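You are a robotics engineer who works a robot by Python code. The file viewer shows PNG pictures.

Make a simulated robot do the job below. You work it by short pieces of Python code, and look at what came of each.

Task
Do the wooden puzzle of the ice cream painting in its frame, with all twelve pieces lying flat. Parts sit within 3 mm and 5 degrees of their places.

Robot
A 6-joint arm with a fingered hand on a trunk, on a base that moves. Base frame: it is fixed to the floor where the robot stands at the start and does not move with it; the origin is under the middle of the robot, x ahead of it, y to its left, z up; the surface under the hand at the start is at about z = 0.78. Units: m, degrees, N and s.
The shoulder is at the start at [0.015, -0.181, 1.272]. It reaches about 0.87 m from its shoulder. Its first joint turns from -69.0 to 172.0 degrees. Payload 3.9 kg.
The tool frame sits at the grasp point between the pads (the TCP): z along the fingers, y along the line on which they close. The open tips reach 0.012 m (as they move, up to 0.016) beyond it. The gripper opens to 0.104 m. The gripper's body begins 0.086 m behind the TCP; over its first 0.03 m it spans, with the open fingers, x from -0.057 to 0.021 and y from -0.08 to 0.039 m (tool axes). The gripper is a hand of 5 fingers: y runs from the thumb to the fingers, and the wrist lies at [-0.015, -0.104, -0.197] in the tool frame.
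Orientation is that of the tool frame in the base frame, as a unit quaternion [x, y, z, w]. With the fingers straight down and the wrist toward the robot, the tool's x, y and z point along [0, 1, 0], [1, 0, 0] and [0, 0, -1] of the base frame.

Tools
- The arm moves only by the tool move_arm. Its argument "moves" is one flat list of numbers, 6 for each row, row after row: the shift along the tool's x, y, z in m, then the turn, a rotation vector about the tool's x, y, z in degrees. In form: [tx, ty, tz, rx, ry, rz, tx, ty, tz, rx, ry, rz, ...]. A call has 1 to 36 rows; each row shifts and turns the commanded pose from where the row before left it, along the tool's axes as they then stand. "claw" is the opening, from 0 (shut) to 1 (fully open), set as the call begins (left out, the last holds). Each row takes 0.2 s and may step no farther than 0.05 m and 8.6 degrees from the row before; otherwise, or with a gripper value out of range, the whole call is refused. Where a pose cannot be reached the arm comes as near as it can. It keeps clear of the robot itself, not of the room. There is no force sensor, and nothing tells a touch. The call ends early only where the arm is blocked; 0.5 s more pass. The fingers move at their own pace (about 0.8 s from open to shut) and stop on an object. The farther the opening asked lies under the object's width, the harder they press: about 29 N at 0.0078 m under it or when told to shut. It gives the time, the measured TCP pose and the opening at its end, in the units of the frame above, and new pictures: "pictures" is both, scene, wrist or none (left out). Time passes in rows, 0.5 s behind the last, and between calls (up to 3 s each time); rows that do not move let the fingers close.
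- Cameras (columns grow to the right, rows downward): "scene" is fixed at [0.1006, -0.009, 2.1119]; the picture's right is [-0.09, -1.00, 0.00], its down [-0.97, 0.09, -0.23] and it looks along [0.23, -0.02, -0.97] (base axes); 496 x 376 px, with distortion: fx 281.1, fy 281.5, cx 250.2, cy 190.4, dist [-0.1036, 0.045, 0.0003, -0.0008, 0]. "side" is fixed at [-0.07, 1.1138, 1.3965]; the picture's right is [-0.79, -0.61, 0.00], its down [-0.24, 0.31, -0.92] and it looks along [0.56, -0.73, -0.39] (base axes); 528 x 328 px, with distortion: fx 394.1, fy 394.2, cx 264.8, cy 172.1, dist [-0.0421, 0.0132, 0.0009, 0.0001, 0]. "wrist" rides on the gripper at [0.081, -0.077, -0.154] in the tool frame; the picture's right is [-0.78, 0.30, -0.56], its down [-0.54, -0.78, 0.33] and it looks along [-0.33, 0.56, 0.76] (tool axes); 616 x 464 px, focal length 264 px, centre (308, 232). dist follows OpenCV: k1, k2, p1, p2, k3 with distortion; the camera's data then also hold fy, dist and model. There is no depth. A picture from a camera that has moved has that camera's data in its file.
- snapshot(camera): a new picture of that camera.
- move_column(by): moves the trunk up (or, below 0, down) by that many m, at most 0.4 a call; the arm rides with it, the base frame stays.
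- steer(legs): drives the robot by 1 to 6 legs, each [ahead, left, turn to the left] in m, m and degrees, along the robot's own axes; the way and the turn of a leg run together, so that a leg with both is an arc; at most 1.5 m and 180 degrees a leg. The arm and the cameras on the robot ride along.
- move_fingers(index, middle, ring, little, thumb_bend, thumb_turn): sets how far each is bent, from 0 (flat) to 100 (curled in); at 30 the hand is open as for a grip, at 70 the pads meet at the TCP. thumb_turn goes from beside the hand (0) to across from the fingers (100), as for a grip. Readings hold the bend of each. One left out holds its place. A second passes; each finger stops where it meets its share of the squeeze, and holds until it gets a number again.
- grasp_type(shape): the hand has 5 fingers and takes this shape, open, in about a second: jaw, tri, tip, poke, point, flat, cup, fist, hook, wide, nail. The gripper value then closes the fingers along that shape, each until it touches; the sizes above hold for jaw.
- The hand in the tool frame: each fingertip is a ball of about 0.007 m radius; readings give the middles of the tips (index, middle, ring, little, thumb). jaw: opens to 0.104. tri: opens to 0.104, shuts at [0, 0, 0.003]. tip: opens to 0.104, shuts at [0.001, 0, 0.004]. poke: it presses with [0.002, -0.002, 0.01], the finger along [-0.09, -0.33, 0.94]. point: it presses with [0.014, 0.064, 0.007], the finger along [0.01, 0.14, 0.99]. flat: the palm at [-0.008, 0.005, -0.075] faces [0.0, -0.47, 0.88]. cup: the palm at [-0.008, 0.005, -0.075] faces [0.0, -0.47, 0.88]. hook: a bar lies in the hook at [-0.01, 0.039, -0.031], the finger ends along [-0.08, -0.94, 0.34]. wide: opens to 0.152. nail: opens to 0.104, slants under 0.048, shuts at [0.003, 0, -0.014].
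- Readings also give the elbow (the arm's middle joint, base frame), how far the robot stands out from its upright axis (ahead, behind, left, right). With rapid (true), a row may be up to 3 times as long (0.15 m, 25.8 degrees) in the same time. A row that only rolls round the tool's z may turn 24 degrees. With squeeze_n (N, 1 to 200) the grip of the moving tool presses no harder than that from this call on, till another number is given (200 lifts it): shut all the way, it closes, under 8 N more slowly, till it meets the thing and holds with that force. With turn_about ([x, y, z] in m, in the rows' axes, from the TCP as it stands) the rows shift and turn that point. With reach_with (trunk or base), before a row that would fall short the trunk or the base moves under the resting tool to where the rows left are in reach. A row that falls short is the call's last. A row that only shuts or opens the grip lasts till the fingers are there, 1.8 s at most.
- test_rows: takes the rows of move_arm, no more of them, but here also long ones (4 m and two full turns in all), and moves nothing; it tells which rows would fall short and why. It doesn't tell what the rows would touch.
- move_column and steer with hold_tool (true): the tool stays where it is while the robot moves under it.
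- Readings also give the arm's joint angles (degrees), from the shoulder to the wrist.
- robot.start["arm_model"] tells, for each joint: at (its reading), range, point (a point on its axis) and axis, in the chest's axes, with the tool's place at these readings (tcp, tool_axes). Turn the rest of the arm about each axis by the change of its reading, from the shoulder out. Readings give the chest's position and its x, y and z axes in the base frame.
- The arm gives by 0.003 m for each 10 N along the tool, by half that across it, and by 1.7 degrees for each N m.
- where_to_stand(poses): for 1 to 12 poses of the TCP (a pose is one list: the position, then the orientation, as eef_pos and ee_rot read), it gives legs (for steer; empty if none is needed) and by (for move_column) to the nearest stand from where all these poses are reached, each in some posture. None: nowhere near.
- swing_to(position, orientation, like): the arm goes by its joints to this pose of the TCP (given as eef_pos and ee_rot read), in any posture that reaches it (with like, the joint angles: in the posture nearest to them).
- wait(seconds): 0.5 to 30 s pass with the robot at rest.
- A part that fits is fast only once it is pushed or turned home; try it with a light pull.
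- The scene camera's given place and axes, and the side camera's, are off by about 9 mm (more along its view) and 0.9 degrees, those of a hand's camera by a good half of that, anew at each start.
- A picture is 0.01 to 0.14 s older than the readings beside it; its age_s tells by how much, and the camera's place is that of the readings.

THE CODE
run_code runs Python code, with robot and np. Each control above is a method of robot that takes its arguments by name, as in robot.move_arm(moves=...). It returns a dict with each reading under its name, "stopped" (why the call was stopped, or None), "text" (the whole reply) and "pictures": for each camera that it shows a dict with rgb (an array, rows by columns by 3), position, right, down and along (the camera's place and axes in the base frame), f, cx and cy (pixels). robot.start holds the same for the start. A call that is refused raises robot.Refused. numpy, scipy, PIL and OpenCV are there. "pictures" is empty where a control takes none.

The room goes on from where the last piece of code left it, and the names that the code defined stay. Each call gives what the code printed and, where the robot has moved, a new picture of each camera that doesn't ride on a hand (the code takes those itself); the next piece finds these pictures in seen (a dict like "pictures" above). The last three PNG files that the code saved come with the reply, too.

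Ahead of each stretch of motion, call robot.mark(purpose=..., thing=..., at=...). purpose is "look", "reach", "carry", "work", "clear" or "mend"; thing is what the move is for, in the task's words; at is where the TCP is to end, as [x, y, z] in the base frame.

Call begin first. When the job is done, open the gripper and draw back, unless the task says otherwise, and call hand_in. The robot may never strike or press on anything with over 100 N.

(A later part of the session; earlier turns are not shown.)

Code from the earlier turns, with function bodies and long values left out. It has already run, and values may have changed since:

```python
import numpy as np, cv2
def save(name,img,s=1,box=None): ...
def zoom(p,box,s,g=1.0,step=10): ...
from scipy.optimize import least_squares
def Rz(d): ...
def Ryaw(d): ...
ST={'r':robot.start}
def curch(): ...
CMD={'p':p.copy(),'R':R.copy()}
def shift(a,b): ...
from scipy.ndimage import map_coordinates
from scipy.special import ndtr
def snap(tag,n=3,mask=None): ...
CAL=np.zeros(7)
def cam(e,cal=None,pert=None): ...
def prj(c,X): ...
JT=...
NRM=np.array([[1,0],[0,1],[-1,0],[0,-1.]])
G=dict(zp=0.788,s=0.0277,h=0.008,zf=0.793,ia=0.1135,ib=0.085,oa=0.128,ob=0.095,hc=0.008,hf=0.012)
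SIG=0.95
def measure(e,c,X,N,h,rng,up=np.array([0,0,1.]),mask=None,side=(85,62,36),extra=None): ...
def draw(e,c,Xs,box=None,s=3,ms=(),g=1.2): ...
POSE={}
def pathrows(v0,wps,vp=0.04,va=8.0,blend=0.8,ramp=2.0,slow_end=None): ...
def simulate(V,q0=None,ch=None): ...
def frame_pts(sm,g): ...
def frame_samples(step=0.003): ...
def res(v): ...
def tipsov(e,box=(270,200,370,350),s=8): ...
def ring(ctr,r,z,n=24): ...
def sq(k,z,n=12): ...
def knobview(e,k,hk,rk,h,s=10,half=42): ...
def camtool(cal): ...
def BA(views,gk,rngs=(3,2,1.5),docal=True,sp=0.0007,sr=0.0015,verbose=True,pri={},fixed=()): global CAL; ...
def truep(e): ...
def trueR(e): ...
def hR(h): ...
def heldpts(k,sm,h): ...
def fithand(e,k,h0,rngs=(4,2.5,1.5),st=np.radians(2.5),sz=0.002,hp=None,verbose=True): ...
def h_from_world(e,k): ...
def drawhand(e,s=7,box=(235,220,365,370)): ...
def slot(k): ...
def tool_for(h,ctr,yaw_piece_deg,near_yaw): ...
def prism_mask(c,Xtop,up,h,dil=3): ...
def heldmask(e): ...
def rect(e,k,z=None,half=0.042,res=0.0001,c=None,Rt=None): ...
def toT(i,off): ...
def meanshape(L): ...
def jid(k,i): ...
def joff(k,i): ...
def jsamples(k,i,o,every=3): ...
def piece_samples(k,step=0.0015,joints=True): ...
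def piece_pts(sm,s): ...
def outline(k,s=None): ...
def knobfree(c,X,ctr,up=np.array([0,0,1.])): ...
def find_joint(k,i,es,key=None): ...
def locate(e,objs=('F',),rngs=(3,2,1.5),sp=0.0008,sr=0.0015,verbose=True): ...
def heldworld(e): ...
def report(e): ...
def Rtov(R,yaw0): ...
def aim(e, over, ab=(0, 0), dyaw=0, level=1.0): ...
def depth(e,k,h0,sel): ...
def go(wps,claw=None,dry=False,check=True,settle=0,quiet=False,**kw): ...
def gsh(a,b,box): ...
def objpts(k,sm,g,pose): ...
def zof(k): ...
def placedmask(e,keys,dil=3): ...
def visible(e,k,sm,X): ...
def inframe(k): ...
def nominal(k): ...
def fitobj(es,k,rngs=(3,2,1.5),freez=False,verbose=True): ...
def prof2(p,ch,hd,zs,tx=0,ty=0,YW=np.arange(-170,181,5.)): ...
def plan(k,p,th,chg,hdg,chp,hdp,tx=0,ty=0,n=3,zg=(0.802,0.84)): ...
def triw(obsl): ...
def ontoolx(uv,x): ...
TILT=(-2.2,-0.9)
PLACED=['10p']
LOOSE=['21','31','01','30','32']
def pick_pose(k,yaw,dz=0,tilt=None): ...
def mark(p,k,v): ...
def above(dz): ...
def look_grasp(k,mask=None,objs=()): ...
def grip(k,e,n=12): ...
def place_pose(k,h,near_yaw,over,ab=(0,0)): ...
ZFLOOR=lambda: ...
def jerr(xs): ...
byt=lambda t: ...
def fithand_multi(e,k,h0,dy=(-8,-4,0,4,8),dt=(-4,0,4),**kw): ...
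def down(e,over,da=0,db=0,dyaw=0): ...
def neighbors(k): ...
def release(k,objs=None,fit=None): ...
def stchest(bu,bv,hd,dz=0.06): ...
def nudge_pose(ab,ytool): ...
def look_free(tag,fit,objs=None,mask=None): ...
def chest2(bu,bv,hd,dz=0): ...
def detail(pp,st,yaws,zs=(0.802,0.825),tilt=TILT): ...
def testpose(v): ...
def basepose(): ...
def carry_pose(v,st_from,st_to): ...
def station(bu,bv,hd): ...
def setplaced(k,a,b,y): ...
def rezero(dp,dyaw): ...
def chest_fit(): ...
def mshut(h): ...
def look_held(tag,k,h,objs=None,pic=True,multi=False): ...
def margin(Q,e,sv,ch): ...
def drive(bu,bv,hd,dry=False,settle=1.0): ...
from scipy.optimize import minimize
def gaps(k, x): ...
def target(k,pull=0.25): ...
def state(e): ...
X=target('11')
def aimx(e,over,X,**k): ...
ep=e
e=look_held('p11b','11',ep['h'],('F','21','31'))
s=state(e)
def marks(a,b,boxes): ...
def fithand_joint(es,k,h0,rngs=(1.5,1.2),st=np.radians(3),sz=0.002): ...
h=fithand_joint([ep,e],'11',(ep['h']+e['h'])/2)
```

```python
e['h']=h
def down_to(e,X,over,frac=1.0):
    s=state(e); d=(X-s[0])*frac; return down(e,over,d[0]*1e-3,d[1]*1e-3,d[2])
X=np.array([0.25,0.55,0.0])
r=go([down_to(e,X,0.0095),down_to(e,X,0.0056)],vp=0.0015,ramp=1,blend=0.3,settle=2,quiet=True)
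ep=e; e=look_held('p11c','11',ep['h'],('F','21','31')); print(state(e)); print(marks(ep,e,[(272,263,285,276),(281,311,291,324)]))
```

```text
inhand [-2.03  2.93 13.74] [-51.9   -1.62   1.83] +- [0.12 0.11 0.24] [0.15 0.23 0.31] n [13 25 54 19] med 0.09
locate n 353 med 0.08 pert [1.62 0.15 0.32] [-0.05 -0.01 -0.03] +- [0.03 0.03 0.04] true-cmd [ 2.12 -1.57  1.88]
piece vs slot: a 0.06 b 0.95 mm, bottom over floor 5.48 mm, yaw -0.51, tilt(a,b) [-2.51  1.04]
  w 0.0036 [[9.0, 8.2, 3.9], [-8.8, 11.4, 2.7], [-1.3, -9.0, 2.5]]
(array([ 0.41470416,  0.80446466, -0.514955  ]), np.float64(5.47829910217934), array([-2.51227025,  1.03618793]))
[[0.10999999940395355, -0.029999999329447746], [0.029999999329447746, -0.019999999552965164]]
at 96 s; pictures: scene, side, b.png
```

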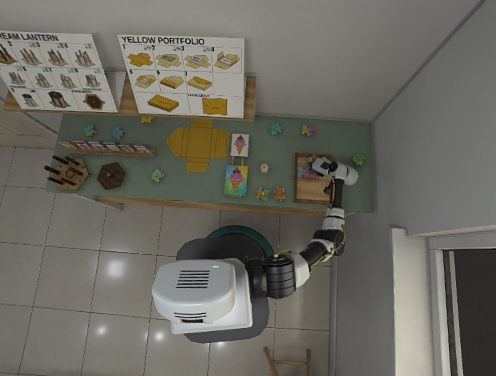

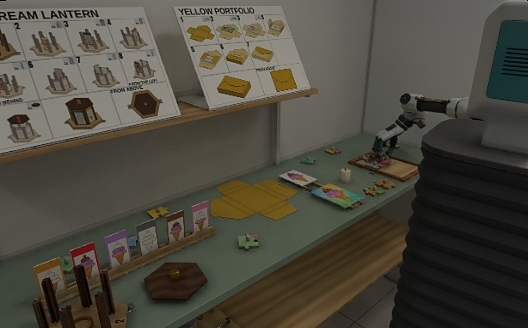

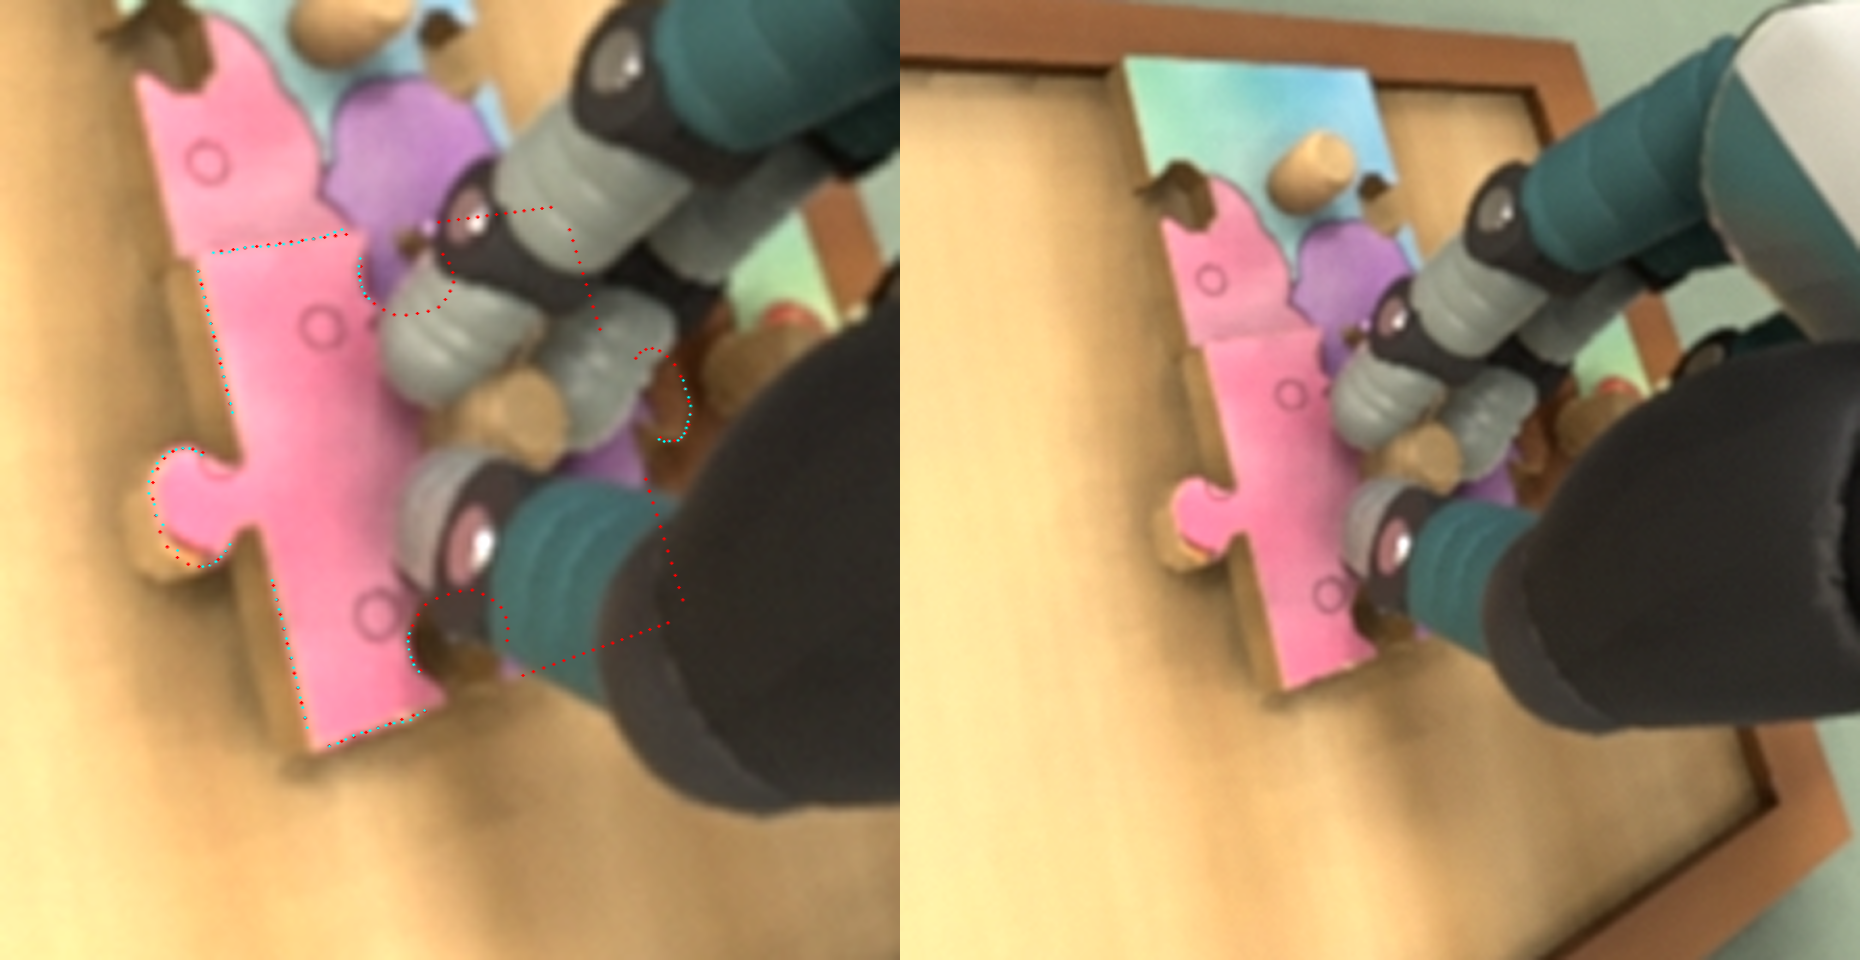

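```python
r=go([down(e,-0.0004,-0.0002,-0.0002,0.2)+[0,0,0,0,0,0]],vp=0.002,ramp=1,settle=2,quiet=True)
ep=e; e=look_held('p11d','11',ep['h'],('F','21','31')); s=state(e); print(s)
if s[1]<0.9 and np.abs(s[2]).max()<2.6:
    eo=release('11',('F','21','31'))
```

```text
inhand [-1.51  2.82 13.5 ] [-51.95   0.66   2.44] +- [0.32 0.14 0.46] [0.27 0.69 0.36] n [ 5  7 56 20] med 0.08
locate n 335 med 0.09 pert [ 0.32 -0.45 -0.3 ] [-0.1  -0.01 -0.04] +- [0.03 0.03 0.04] true-cmd [ 1.99 -1.13  1.56]
piece vs slot: a -0.81 b 1.38 mm, bottom over floor -0.49 mm, yaw -0.54, tilt(a,b) [-0.38  0.14]
  w 0.0036 [[9.0, 8.2, 3.9], [-8.8, 11.4, 2.7], [-1.3, -9.0, 2.5]]
(array([-0.75475971,  1.35680547, -0.53861032]), np.float64(-0.49175915838517437), array([-0.37763459,  0.137261  ]))
locate n 335 med 0.09 pert [ 0.33 -0.5  -0.3 ] [-0.1  -0.01 -0.04] +- [0.03 0.03 0.04] true-cmd [ 2.05 -0.98  1.72]
11p [-1.34  1.33 -0.23] dz -0.00 +- [0.04 0.07 0.11 0.  ] n 82 med 0.10
10p [-0.36  0.65 -0.4 ] dz 0.00 +- [0.03 0.03 0.08 0.  ] n 148 med 0.07
01p [-1.29  0.75 -4.38] dz 0.00 +- [0.1  0.22 0.29 0.  ] n 36 med 0.23
at 99 s; pictures: scene, side, b.png
```

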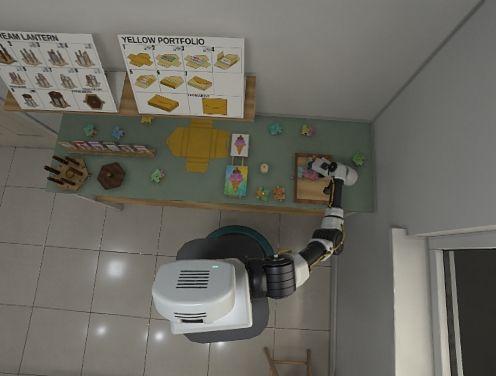

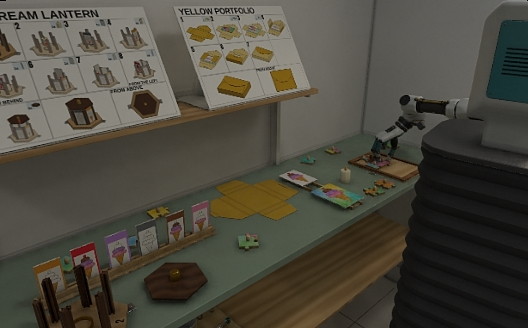

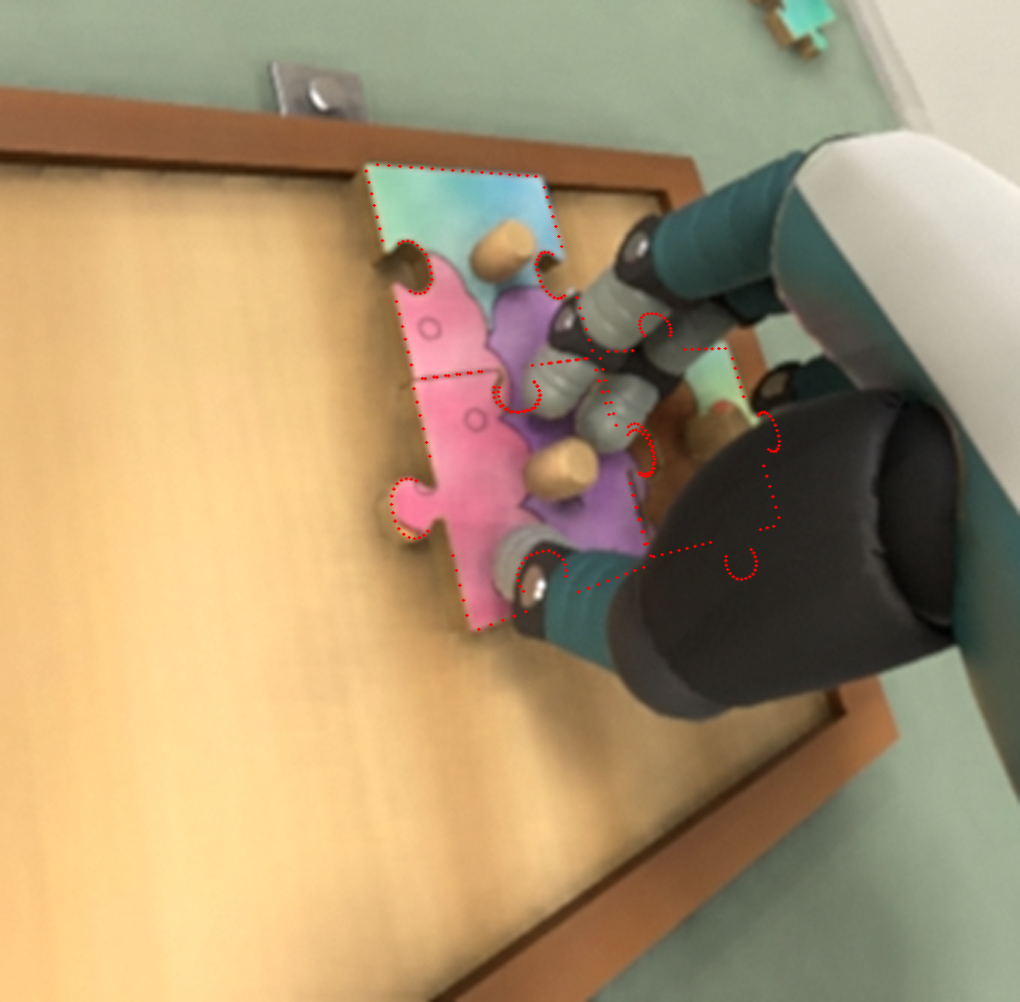

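```python
def nb(k,i):
    r,c=int(k[0]),int(k[1]); dr,dc=[(-1,0),(0,-1),(1,0),(0,1)][i]; return '%d%dp'%(r+dr,c+dc)
def visible(e,k,sm,X):
    if k=='F':
        if e['tag'] in('start','held','tri'): return ~((sm[:,0]==2)&(sm[:,2]==0))
        if e.get('placed'):
            m=placedmask(e,e['placed']); u=prj(cam(e),X).round().astype(int); return ~m[u[:,1].clip(0,463),u[:,0].clip(0,615)]
        return None
    ok=knobfree(cam(e),X,np.r_[POSE[k][:2],zof(k)])
    for o in e.get('placed',()):
        if o!=k: ok&=knobfree(cam(e),X,np.r_[POSE[o][:2],zof(o)])
    if k.endswith('p'):
        for i in range(4):
            if nb(k,i) in e.get('placed',()): ok&=sm[:,0]!=i
    return ok
setplaced('01p',-0.6,0.5,0.2)
fitobj([eo],'11p',rngs=(2,1.5,1.2)); fitobj([eo],'10p',rngs=(2,1.5,1.2))
kn=trueR(eo).T@(np.r_[POSE['11p'][:2],G['zq']]-truep(eo)); print(kn*1e3,eo['tips'][[0,1,4]])
Rl=Ryaw(CMD['v'][3])
def lv(dx,dy,dz=0): return CMD['v']+np.r_[Rl@np.array([dx,dy,0])+[0,0,dz],0,0,0]
dx=kn[0]+0.0235; dy=kn[1]-0.0187
mark('work','11',lv(dx-0.004,dy))
w1,w2,w3=lv(dx,0),lv(dx,dy),lv(dx-0.0038,dy)
r=go([w1,w2],vp=0.012,blend=0.5,ramp=1.5,quiet=True)
r=go([w3],vp=0.0015,ramp=1,settle=2,quiet=True)
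e=look_free('n11',['11p','10p'],('F','21','31'))
print('knob in tool',(trueR(e).T@(np.r_[POSE['11p'][:2],G['zq']]-truep(e))*1e3).round(1))
```

```text
11p [-1.32  1.32 -0.25] dz -0.00 +- [0.04 0.08 0.12 0.  ] n 60 med 0.06
10p [-0.36  0.65 -0.4 ] dz 0.00 +- [0.03 0.03 0.08 0.  ] n 146 med 0.07
[-1.2296088   2.33598824 13.13820747] [[ 0.0091  0.0192  0.0041]
 [-0.0089  0.0184  0.0039]
 [-0.0006 -0.0199  0.0032]]
locate n 438 med 0.11 pert [-0.18  0.1  -0.25] [-0.01  0.03 -0.02] +- [0.02 0.03 0.04] true-cmd [ 2.22 -1.4   1.81]
11p [0.15 0.25 0.4 ] dz -0.00 +- [0.07 0.08 0.18 0.  ] n 53 med 0.15
10p [-0.4   0.64 -0.19] dz 0.00 +- [0.04 0.04 0.1  0.  ] n 122 med 0.07
knob in tool [-21.1  18.9  14.3]
at 101 s; pictures: scene, side, b.png
```

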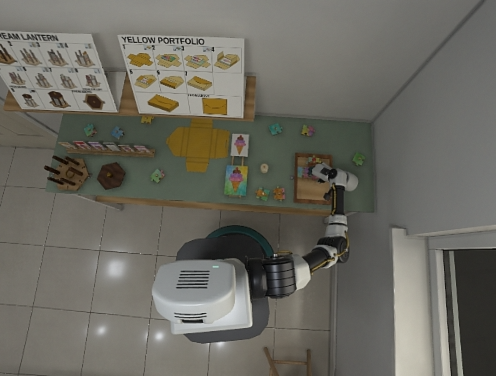

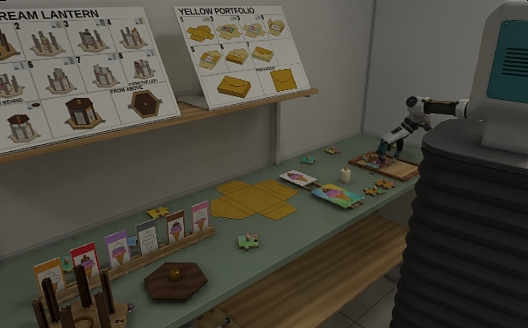

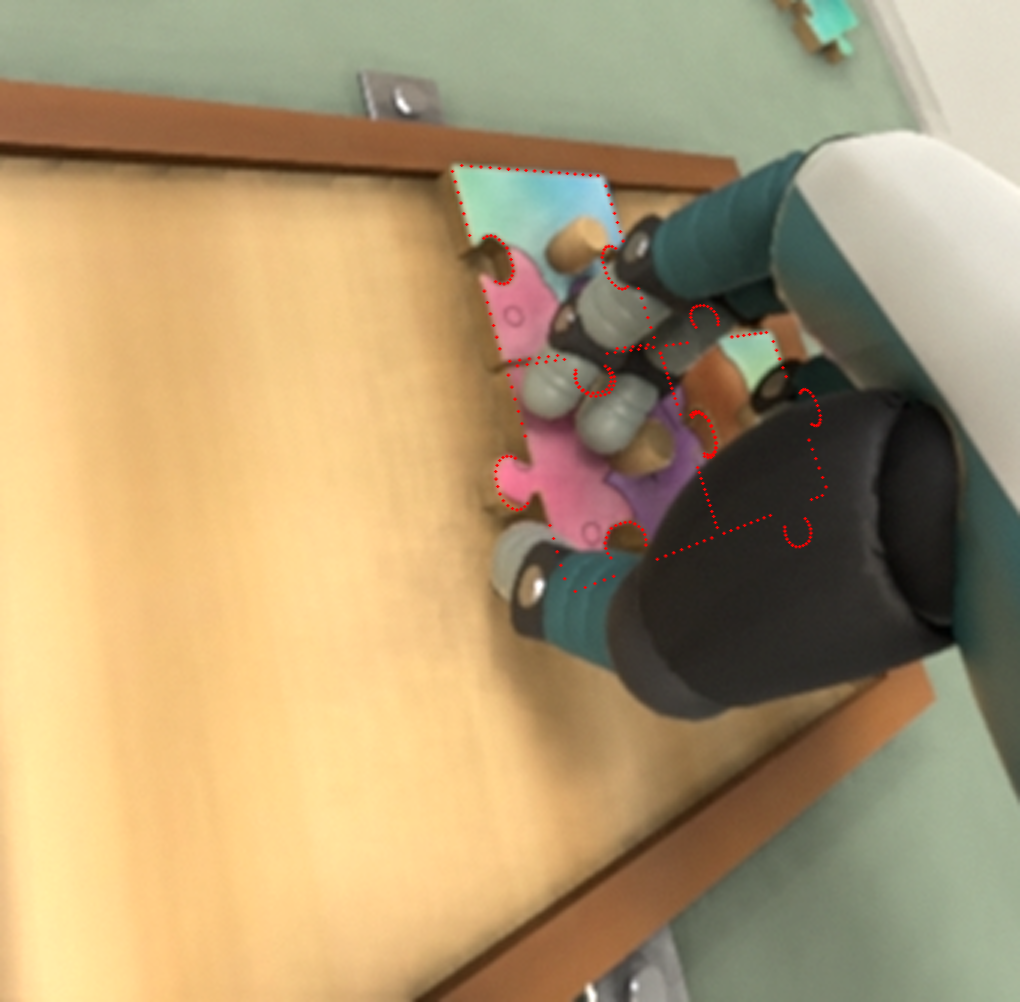

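```python
OFF=truep(e)-CMD['p']; ch=curch()
for k in('21','31'):
    for o in plan(k,POSE[k],np.degrees(POSE[k][2]),ch,0,ch,0,*TILT,n=3): print(k,o)
HN=np.array([-0.0003,0.0015,0.0130])
g=pick_pose('21',10); mark('reach','21',g)
w0=CMD['v']+np.r_[Ryaw(CMD['v'][3])@np.array([0.004,0,0]),0,0,0]
r=go([w0,w0+[0,0,0.026,0,0,0],pick_pose('21',10,0.034),g],vp=0.03,blend=0.45,settle=1)
eg=look_grasp('21'); save('a.png',drawhand(eg,5))
```

```text
21 (1.17, -5, 78, 1.44, 1.17, [-19.0, 10.0, 0.0, 111.0, 2.0, -52.0, 10.0], [23.0, 40.0, 0.0, 51.0, 74.0, -92.0, -107.0])
21 (0.94, 0, 83, 1.98, 0.94, [-19.0, 12.0, 0.0, 111.0, 7.0, -52.0, 5.0], [27.0, 38.0, 0.0, 46.0, 71.0, -95.0, -113.0])
21 (0.92, -10, 73, 0.92, 1.37, [-19.0, 8.0, 0.0, 110.0, -3.0, -53.0, 16.0], [20.0, 41.0, 0.0, 55.0, 78.0, -88.0, -101.0])
31 (1.69, 40, -34, 1.69, 2.49, [-13.0, 11.0, 0.0, 111.0, 34.0, -66.0, -40.0], [-23.0, 33.0, 0.0, 102.0, -2.0, -51.0, 57.0])
31 (1.65, 45, -29, 1.65, 2.36, [-12.0, 13.0, 0.0, 111.0, 38.0, -68.0, -44.0], [-24.0, 35.0, 0.0, 102.0, 1.0, -47.0, 53.0])
31 (1.62, 50, -24, 1.62, 2.21, [-10.0, 14.0, 0.0, 109.0, 42.0, -70.0, -49.0], [-25.0, 37.0, 0.0, 102.0, 5.0, -44.0, 48.0])
rows 12 ikerr 0.0000 jm 27.4 {'self': (0.05, 10)} qend [-20.  17.   0. 112.  18. -51.  -5.] maxdq 12.0
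t 104.7 stop None p [0.3628, -0.1791, 0.8031] uv [ 0.3876 -0.1161  0.8031] yaw 10.2 z [ 0.041 -0.013 -0.999] w 0.0223 q [-19.6, 17.0, 0.0, 111.8, 17.9, -52.1, -5.2] trunk [-0.432, 0.026] base [0.0167, 0.1065, -0.3]
  meas-cmd mm [ 2.6 -3.4  3.5] deg [-0.27 -0.02  0.13]
inhand [ 1.81  1.66 13.17] [-102.39    1.13    2.21] +- [0.11 0.12 0.25] [0.11 0.2  0.25] n [33  7 63 47] med 0.16
  knob off aim [2.1 0.2 0.2]
at 105 s; pictures: scene, side, a.png
```

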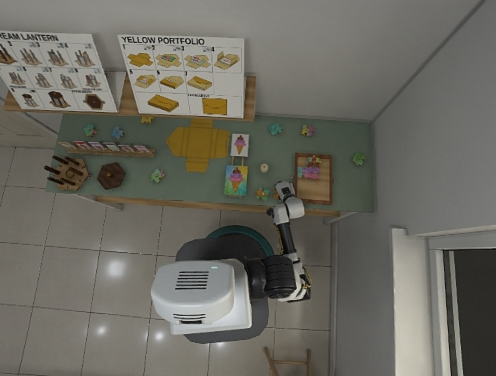

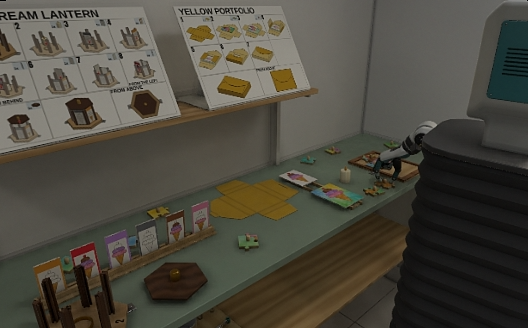

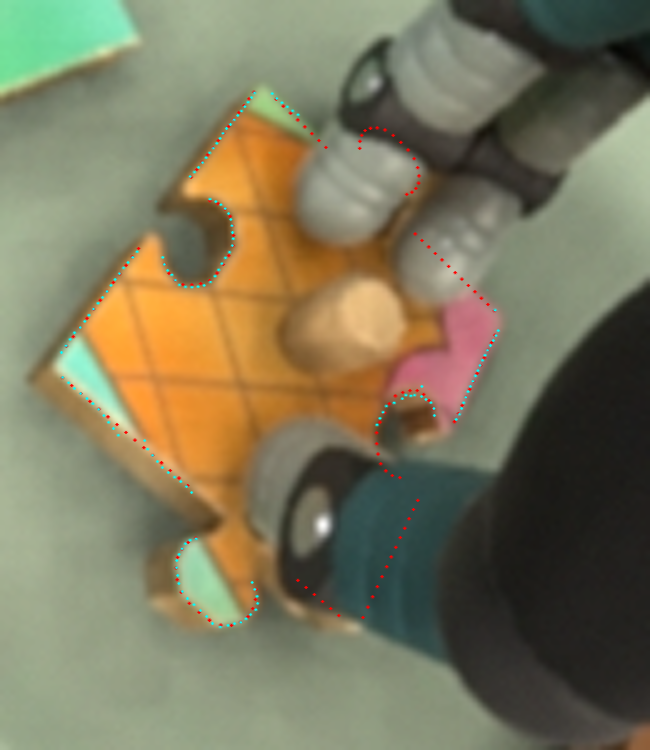

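```python
import inspect
k='21'
d=CMD['R']@np.array([0.0020,0,0]); d[2]=0
v=CMD['v']+np.r_[d,0,0,0]
mark('reach',k,v)
go([v],quiet=True)
eg['h'][0]-=0.002
def grip(k,e,n=6):
    r=robot.move_arm(moves=[0]*6*4,claw=0.0,squeeze_n=n); ST['r']=r; print('width',r['gripper_width'],np.array(r['fingertips'])[[0,1,4]].tolist())
    c=snap('c'+k,mask=mshut(e['h'])); h0=e['h'].copy(); h0[:2]=HN[:2]
    fithand(c,k,h0,rngs=(4,3,2,1.5),st=np.radians(3),sz=0.002); return c
c=grip(k,eg,6)
save('b.png',np.hstack([drawhand(c,6,(225,215,375,375)),cv2.resize(zoom(c['im'].clip(0,255).astype(np.uint8),(185,175,415,405),4,1.4,1000),(960,960))]))
```

```text
width 0.0039 [[0.0083, 0.0128, 0.0048], [-0.0081, 0.0094, 0.0024], [0.0001, -0.0069, 0.003]]
inhand [ 1.83  4.38 12.46] [-101.35    1.1     2.64] +- [0.12 0.14 0.27] [0.16 0.4  0.4 ] n [ 4  5 63 55] med 0.15
at 107 s; pictures: scene, side, b.png
```

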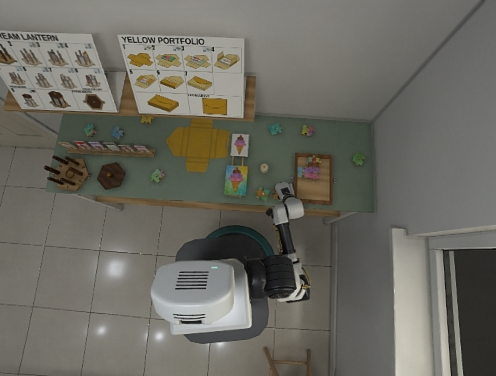

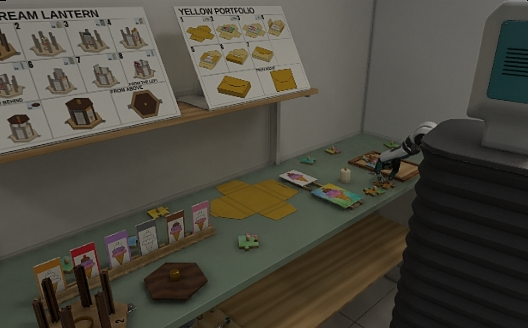

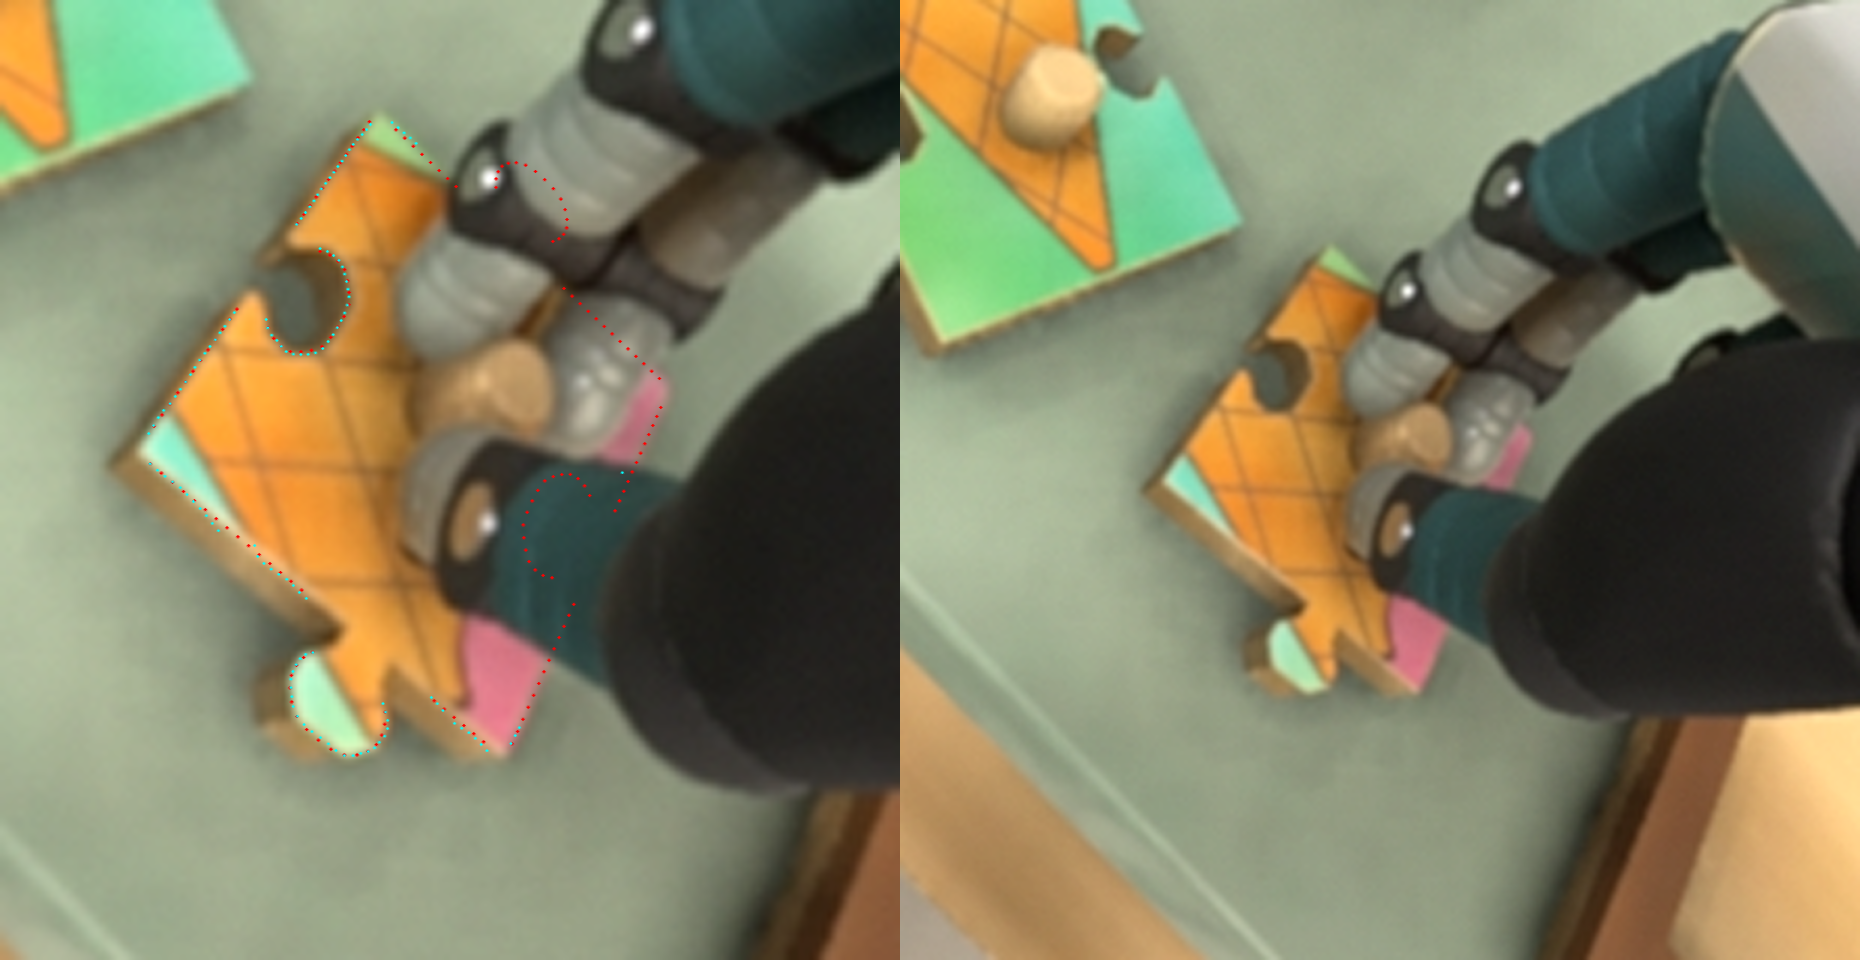

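```python
if k in LOOSE: LOOSE.remove(k)
vp=place_pose(k,c['h'],93,0.030); print(vp)
w1=above(0.035)
V=go([w1,vp+[0,0,0.008,0,0,0],vp],dry=True,settle=3)
vq=place_pose(k,c['h'],93,0.0)
Q,er,jm,cl=simulate(pathrows(CMD['v'],[w1,vp,vq])); print(Q[-1].round(0),er,jm,cl)
```

```text
[ 0.3971106  -0.35651328  0.83547754 91.96991292 -2.63832875 -1.10482954]
rows 17 ikerr 0.0000 jm 13.3 {'self': (0.054, 0)} qend [  30.   39.    0.   46.   69. -102. -117.] maxdq 12.0
every row is in reach
fingertips at the last pose, as now bent (base frame): [[0.389, -0.346, 0.833], [0.406, -0.348, 0.835], [0.422, -0.367, 0.898], [0.433, -0.368, 0.904], [0.399, -0.365, 0.834]]
[  42.   35.    0.   22.   58.  -96. -130.] 0.00037351712077046743 15.192742688612057 {'self': (0.054, 0)}
at 107 s; pictures: scene, side
```

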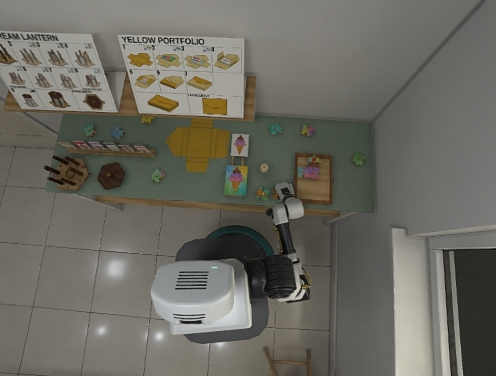

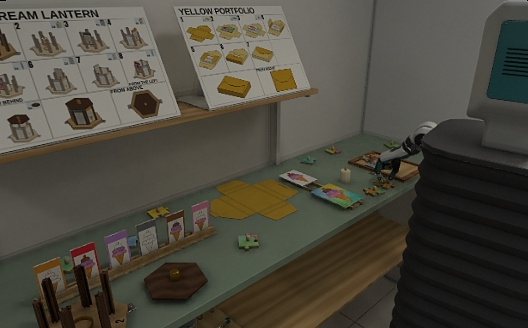

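```python
mark('carry',k,vq)
w1=above(0.04)
go([w1,vp+[0,0,0.008,0,0,0],vp],settle=3)
e=look_held('h21a',k,c['h']); print(state(e)); OFF=truep(e)-CMD['p']
```

```text
rows 17 ikerr 0.0000 jm 13.3 {'self': (0.054, 0)} qend [  30.   39.    0.   46.   69. -102. -117.] maxdq 13.0
t 111.5 stop None p [0.3986, -0.359, 0.8375] uv [ 0.4529 -0.2875  0.8375] yaw 92.1 z [ 0.023  0.044 -0.999] w 0.0036 q [27.5, 39.7, 0.0, 50.8, 70.8, -101.6, -114.2] trunk [-0.432, 0.026] base [0.0167, 0.1065, -0.3]
  meas-cmd mm [ 1.5 -2.5  2. ] deg [-0.13 -0.32  0.08]
inhand [ 1.96  4.33 12.21] [-95.29   1.63   4.13] +- [0.31 0.2  0.43] [0.28 0.59 0.38] n [ 2  8 42 53] med 0.27
locate n 407 med 0.11 pert [0.08 0.26 1.17] [0.15 0.15 0.03] +- [0.05 0.03 0.06] true-cmd [ 1.77 -1.76  1.41]
piece vs slot: a -0.43 b -0.49 mm, bottom over floor 29.84 mm, yaw 6.15, tilt(a,b) [-0.13  1.49]
  w 0.0036 [[8.2, 13.8, 3.9], [-9.1, 8.9, 3.4], [-0.2, -5.9, 2.7]]
(array([-0.40957144, -0.70007124,  6.15317014]), np.float64(29.835844933322363), array([-0.13220415,  1.4887243 ]))
at 112 s; pictures: scene, side, b.png
```

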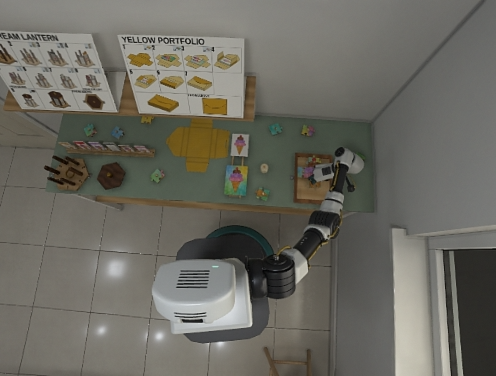

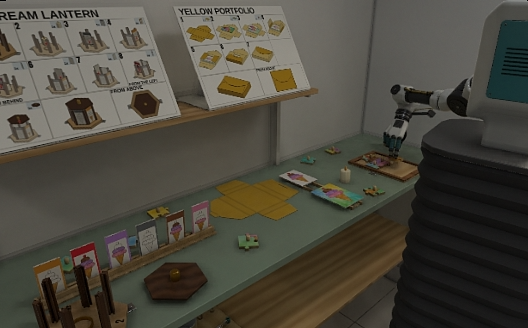

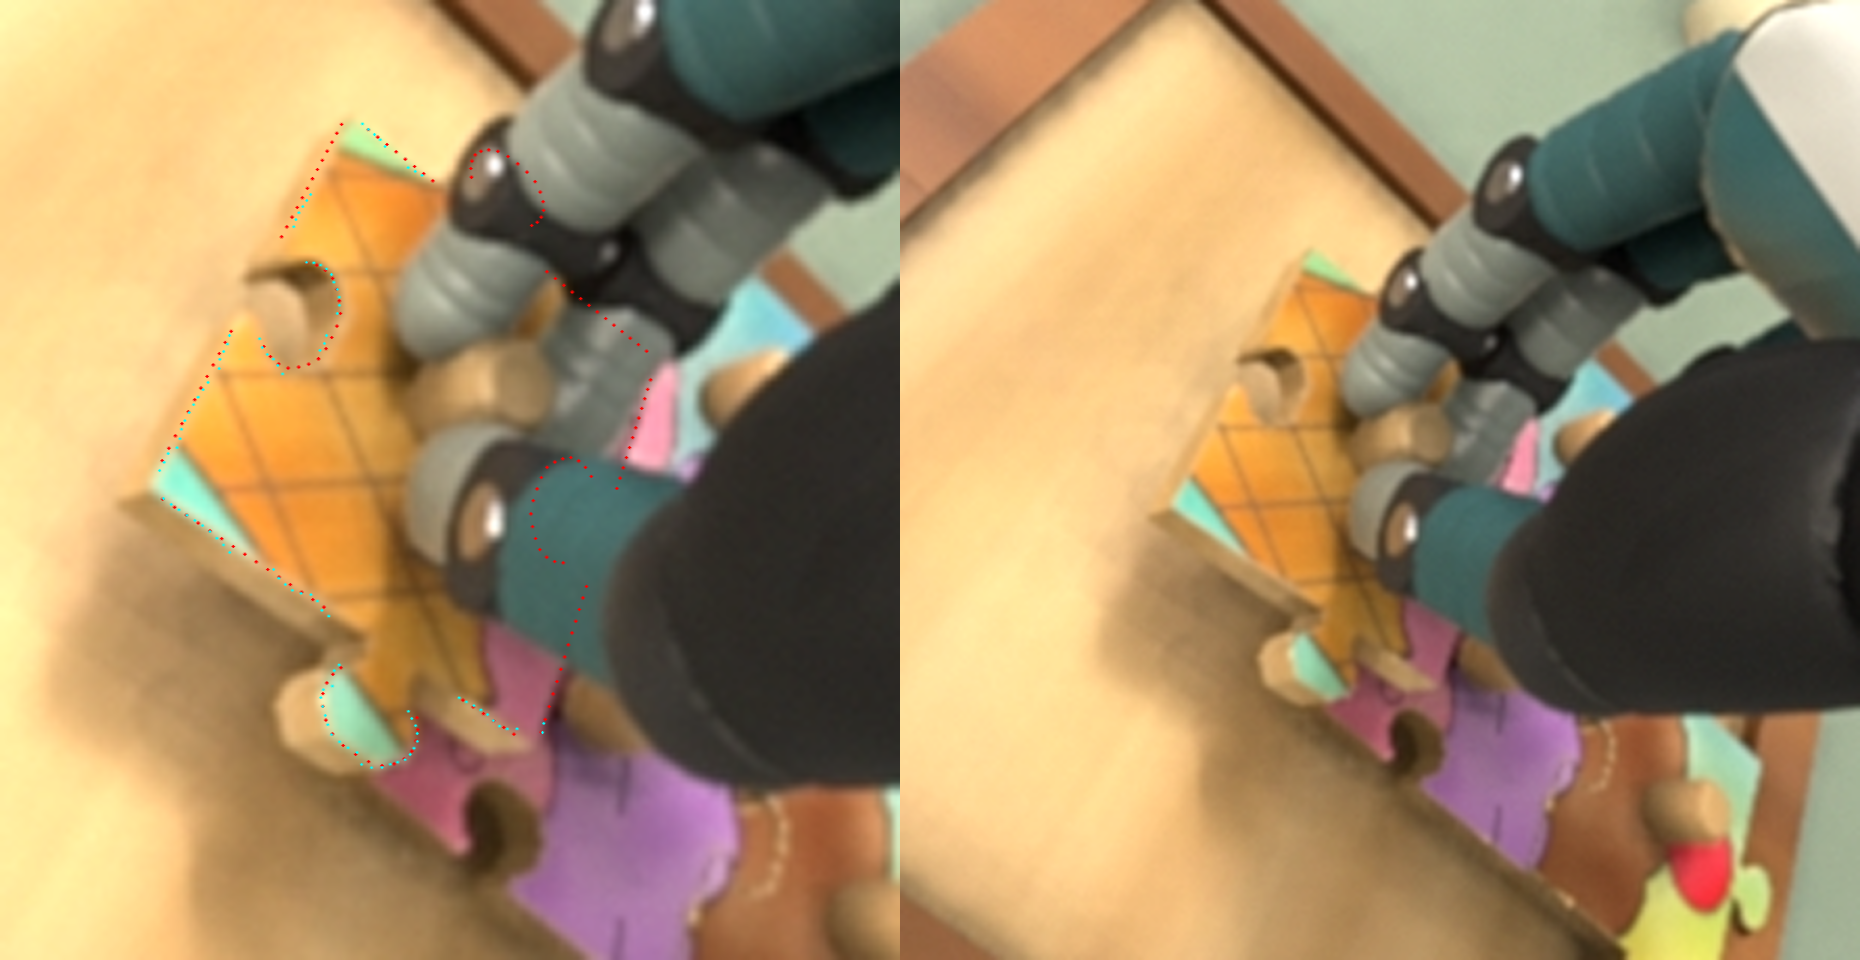

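```python
im=e['im'].clip(0,255).astype(np.uint8)
save('b.png',np.hstack([zoom(im,(235,225,355,355),8,1.0,10),drawhand(e,8,(235,225,355,355))]))
```

```text
at 112 s; pictures: b.png
```

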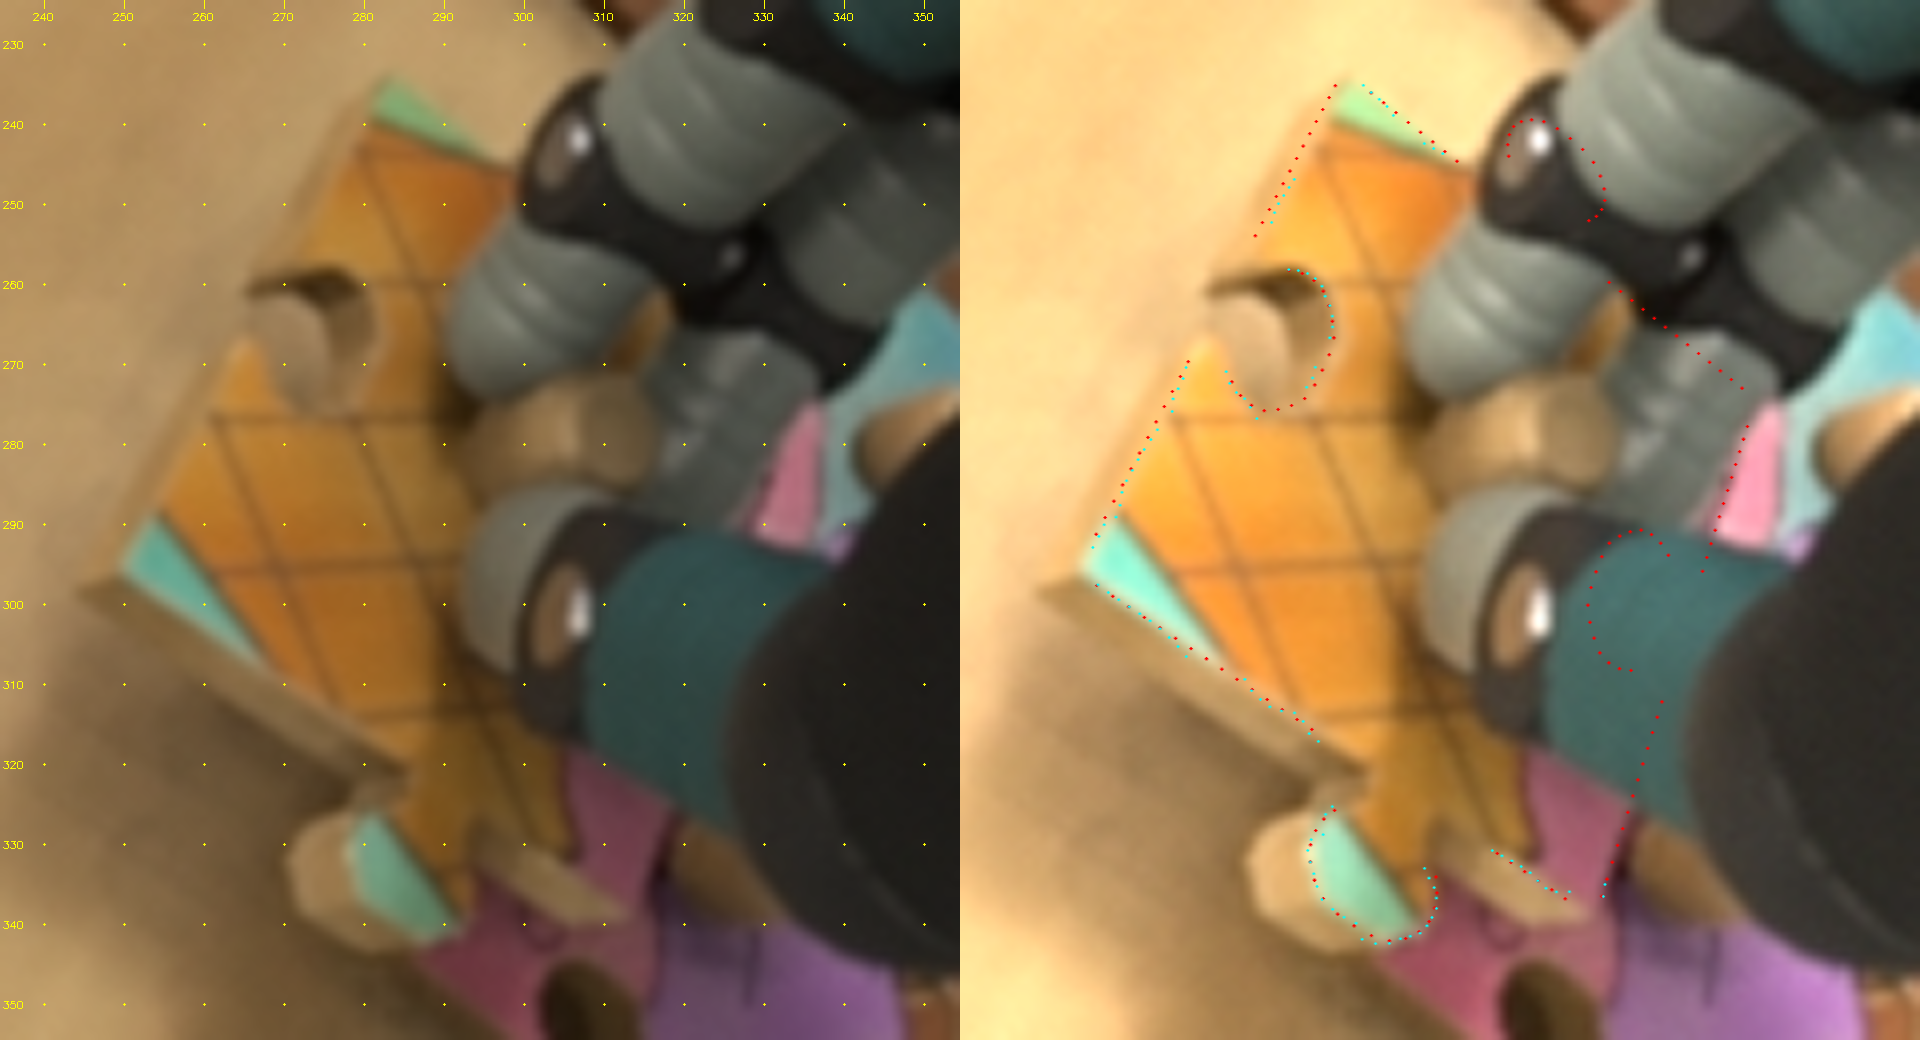

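```python
measure_old=measure
_d=np.array([1,0.755,0.45]);_d/=np.linalg.norm(_d); _b=np.cross(_d,[0,0,1]);_b/=np.linalg.norm(_b); CB=np.array([_d,_b,np.cross(_d,_b)])
def measure_new(e,c,X,N,h,rng,up=np.array([0,0,1.]),mask=None,side=(85,62,36),extra=None):
    if side[0]<75: return measure_old(e,c,X,N,h,rng,up,mask,side,extra)
    T=np.cross(up,N); u=prj(c,X); t=prj(c,X+T*1e-3)-u; t/=np.linalg.norm(t,axis=1)[:,None]
    n=np.c_[-t[:,1],t[:,0]]; sg=np.sign(((prj(c,X+N*1e-3)-u)*n).sum(1)); n*=sg[:,None]
    w=((prj(c,X-up*np.reshape(h,(-1,1)))-u)*n).sum(1)
    mask=e['mask'] if mask is None else mask
    ds=np.arange(-rng,rng+.01,0.1); out=np.zeros((len(X),2)); ok=np.zeros(len(X),bool); wt=np.zeros(len(X))
    front=((X-c[0])@c[1])[:,2]>0.05
    for j in range(len(X)):
        if not front[j] or not(5<u[j,0]<610 and 5<u[j,1]<458) or mask[int(u[j,1]),int(u[j,0])]: continue
        if extra is not None and not extra[j]: continue
        three=0.3<w[j]<rng+4.0
        s=np.arange(-rng-2,rng+2+(w[j] if three else 0)+.01,0.5)
        pts=u[j]+s[:,None,None]*n[j]+np.array([-.8,0,.8])[None,:,None]*t[j]
        pr=np.stack([map_coordinates(e['im'][...,ch],[pts[...,1],pts[...,0]],order=1,mode='nearest').mean(1) for ch in range(3)],-1)@CB.T
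        pr[:,1:]*=1.5
        a=ndtr((s[None]-ds[:,None])/SIG)
        if three: b=ndtr((s[None]-ds[:,None]-w[j])/SIG); Bm=np.stack([1-a,a-b,b],-1)
        else: Bm=np.stack([1-a,a],-1)
        r=0;cos=[]
        for ch in range(3):
            lam=np.array([1e-6,0.04 if ch==0 else 1.0,1e-6]) if three else np.array([1e-6,1e-6]); pri=np.zeros(len(lam))
            if three and ch==0: pri[1]=135
            co=np.linalg.solve(Bm.transpose(0,2,1)@Bm+np.diag(lam),(Bm.transpose(0,2,1)@pr[:,ch]+lam*pri)[...,None])[...,0]
            r=r+(((Bm@co[...,None])[...,0]-pr[:,ch])**2).sum(1)+(lam*(co-pri)**2).sum(1); cos.append(co)
        co=np.stack(cos,-1); i=r.argmin()
        if i==0 or i==len(ds)-1: continue
        d=ds[i]+0.05*(r[i-1]-r[i+1])/(r[i-1]-2*r[i]+r[i+1]+1e-9)
        con=np.linalg.norm(co[i,0]-co[i,1]); rms=np.sqrt(r[i]/len(s))
        if con<14: continue
        out[j]=u[j]+d*n[j]; ok[j]=True; wt[j]=1/np.sqrt(0.15**2+(2.5*rms/con)**2+(0.15**2 if three and w[j]<2.5 else 0))
    return dict(u=out[ok],n=n[ok],wt=wt[ok],ok=ok,w=w[ok])
for ms in (measure_old,measure_new):
    measure=ms
    for x in (dict(c),dict(e)): fithand(x,k,x['h'],rngs=(2,1.5,1.2),st=np.radians(5),sz=0.002)
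x2=x
save('b.png',np.hstack([drawhand(e,8,(235,225,355,355)),drawhand(x2,8,(235,225,355,355))]))
```

```text
inhand [ 1.86  4.37 12.34] [-101.31    1.12    2.44] +- [0.11 0.14 0.24] [0.15 0.33 0.34] n [ 5  6 63 54] med 0.16
inhand [ 1.82  4.37 12.4 ] [-95.38   1.53   4.15] +- [0.32 0.21 0.46] [0.28 0.61 0.39] n [ 2  9 44 53] med 0.28
inhand [ 1.69  4.57 12.66] [-101.33    0.95    2.53] +- [0.12 0.14 0.26] [0.16 0.3  0.36] n [ 7  5 63 54] med 0.12
inhand [ 0.7   4.9  13.82] [-95.85   0.42   3.71] +- [0.18 0.15 0.35] [0.2  0.47 0.36] n [ 2  9 55 56] med 0.18
at 112 s; pictures: b.png
```

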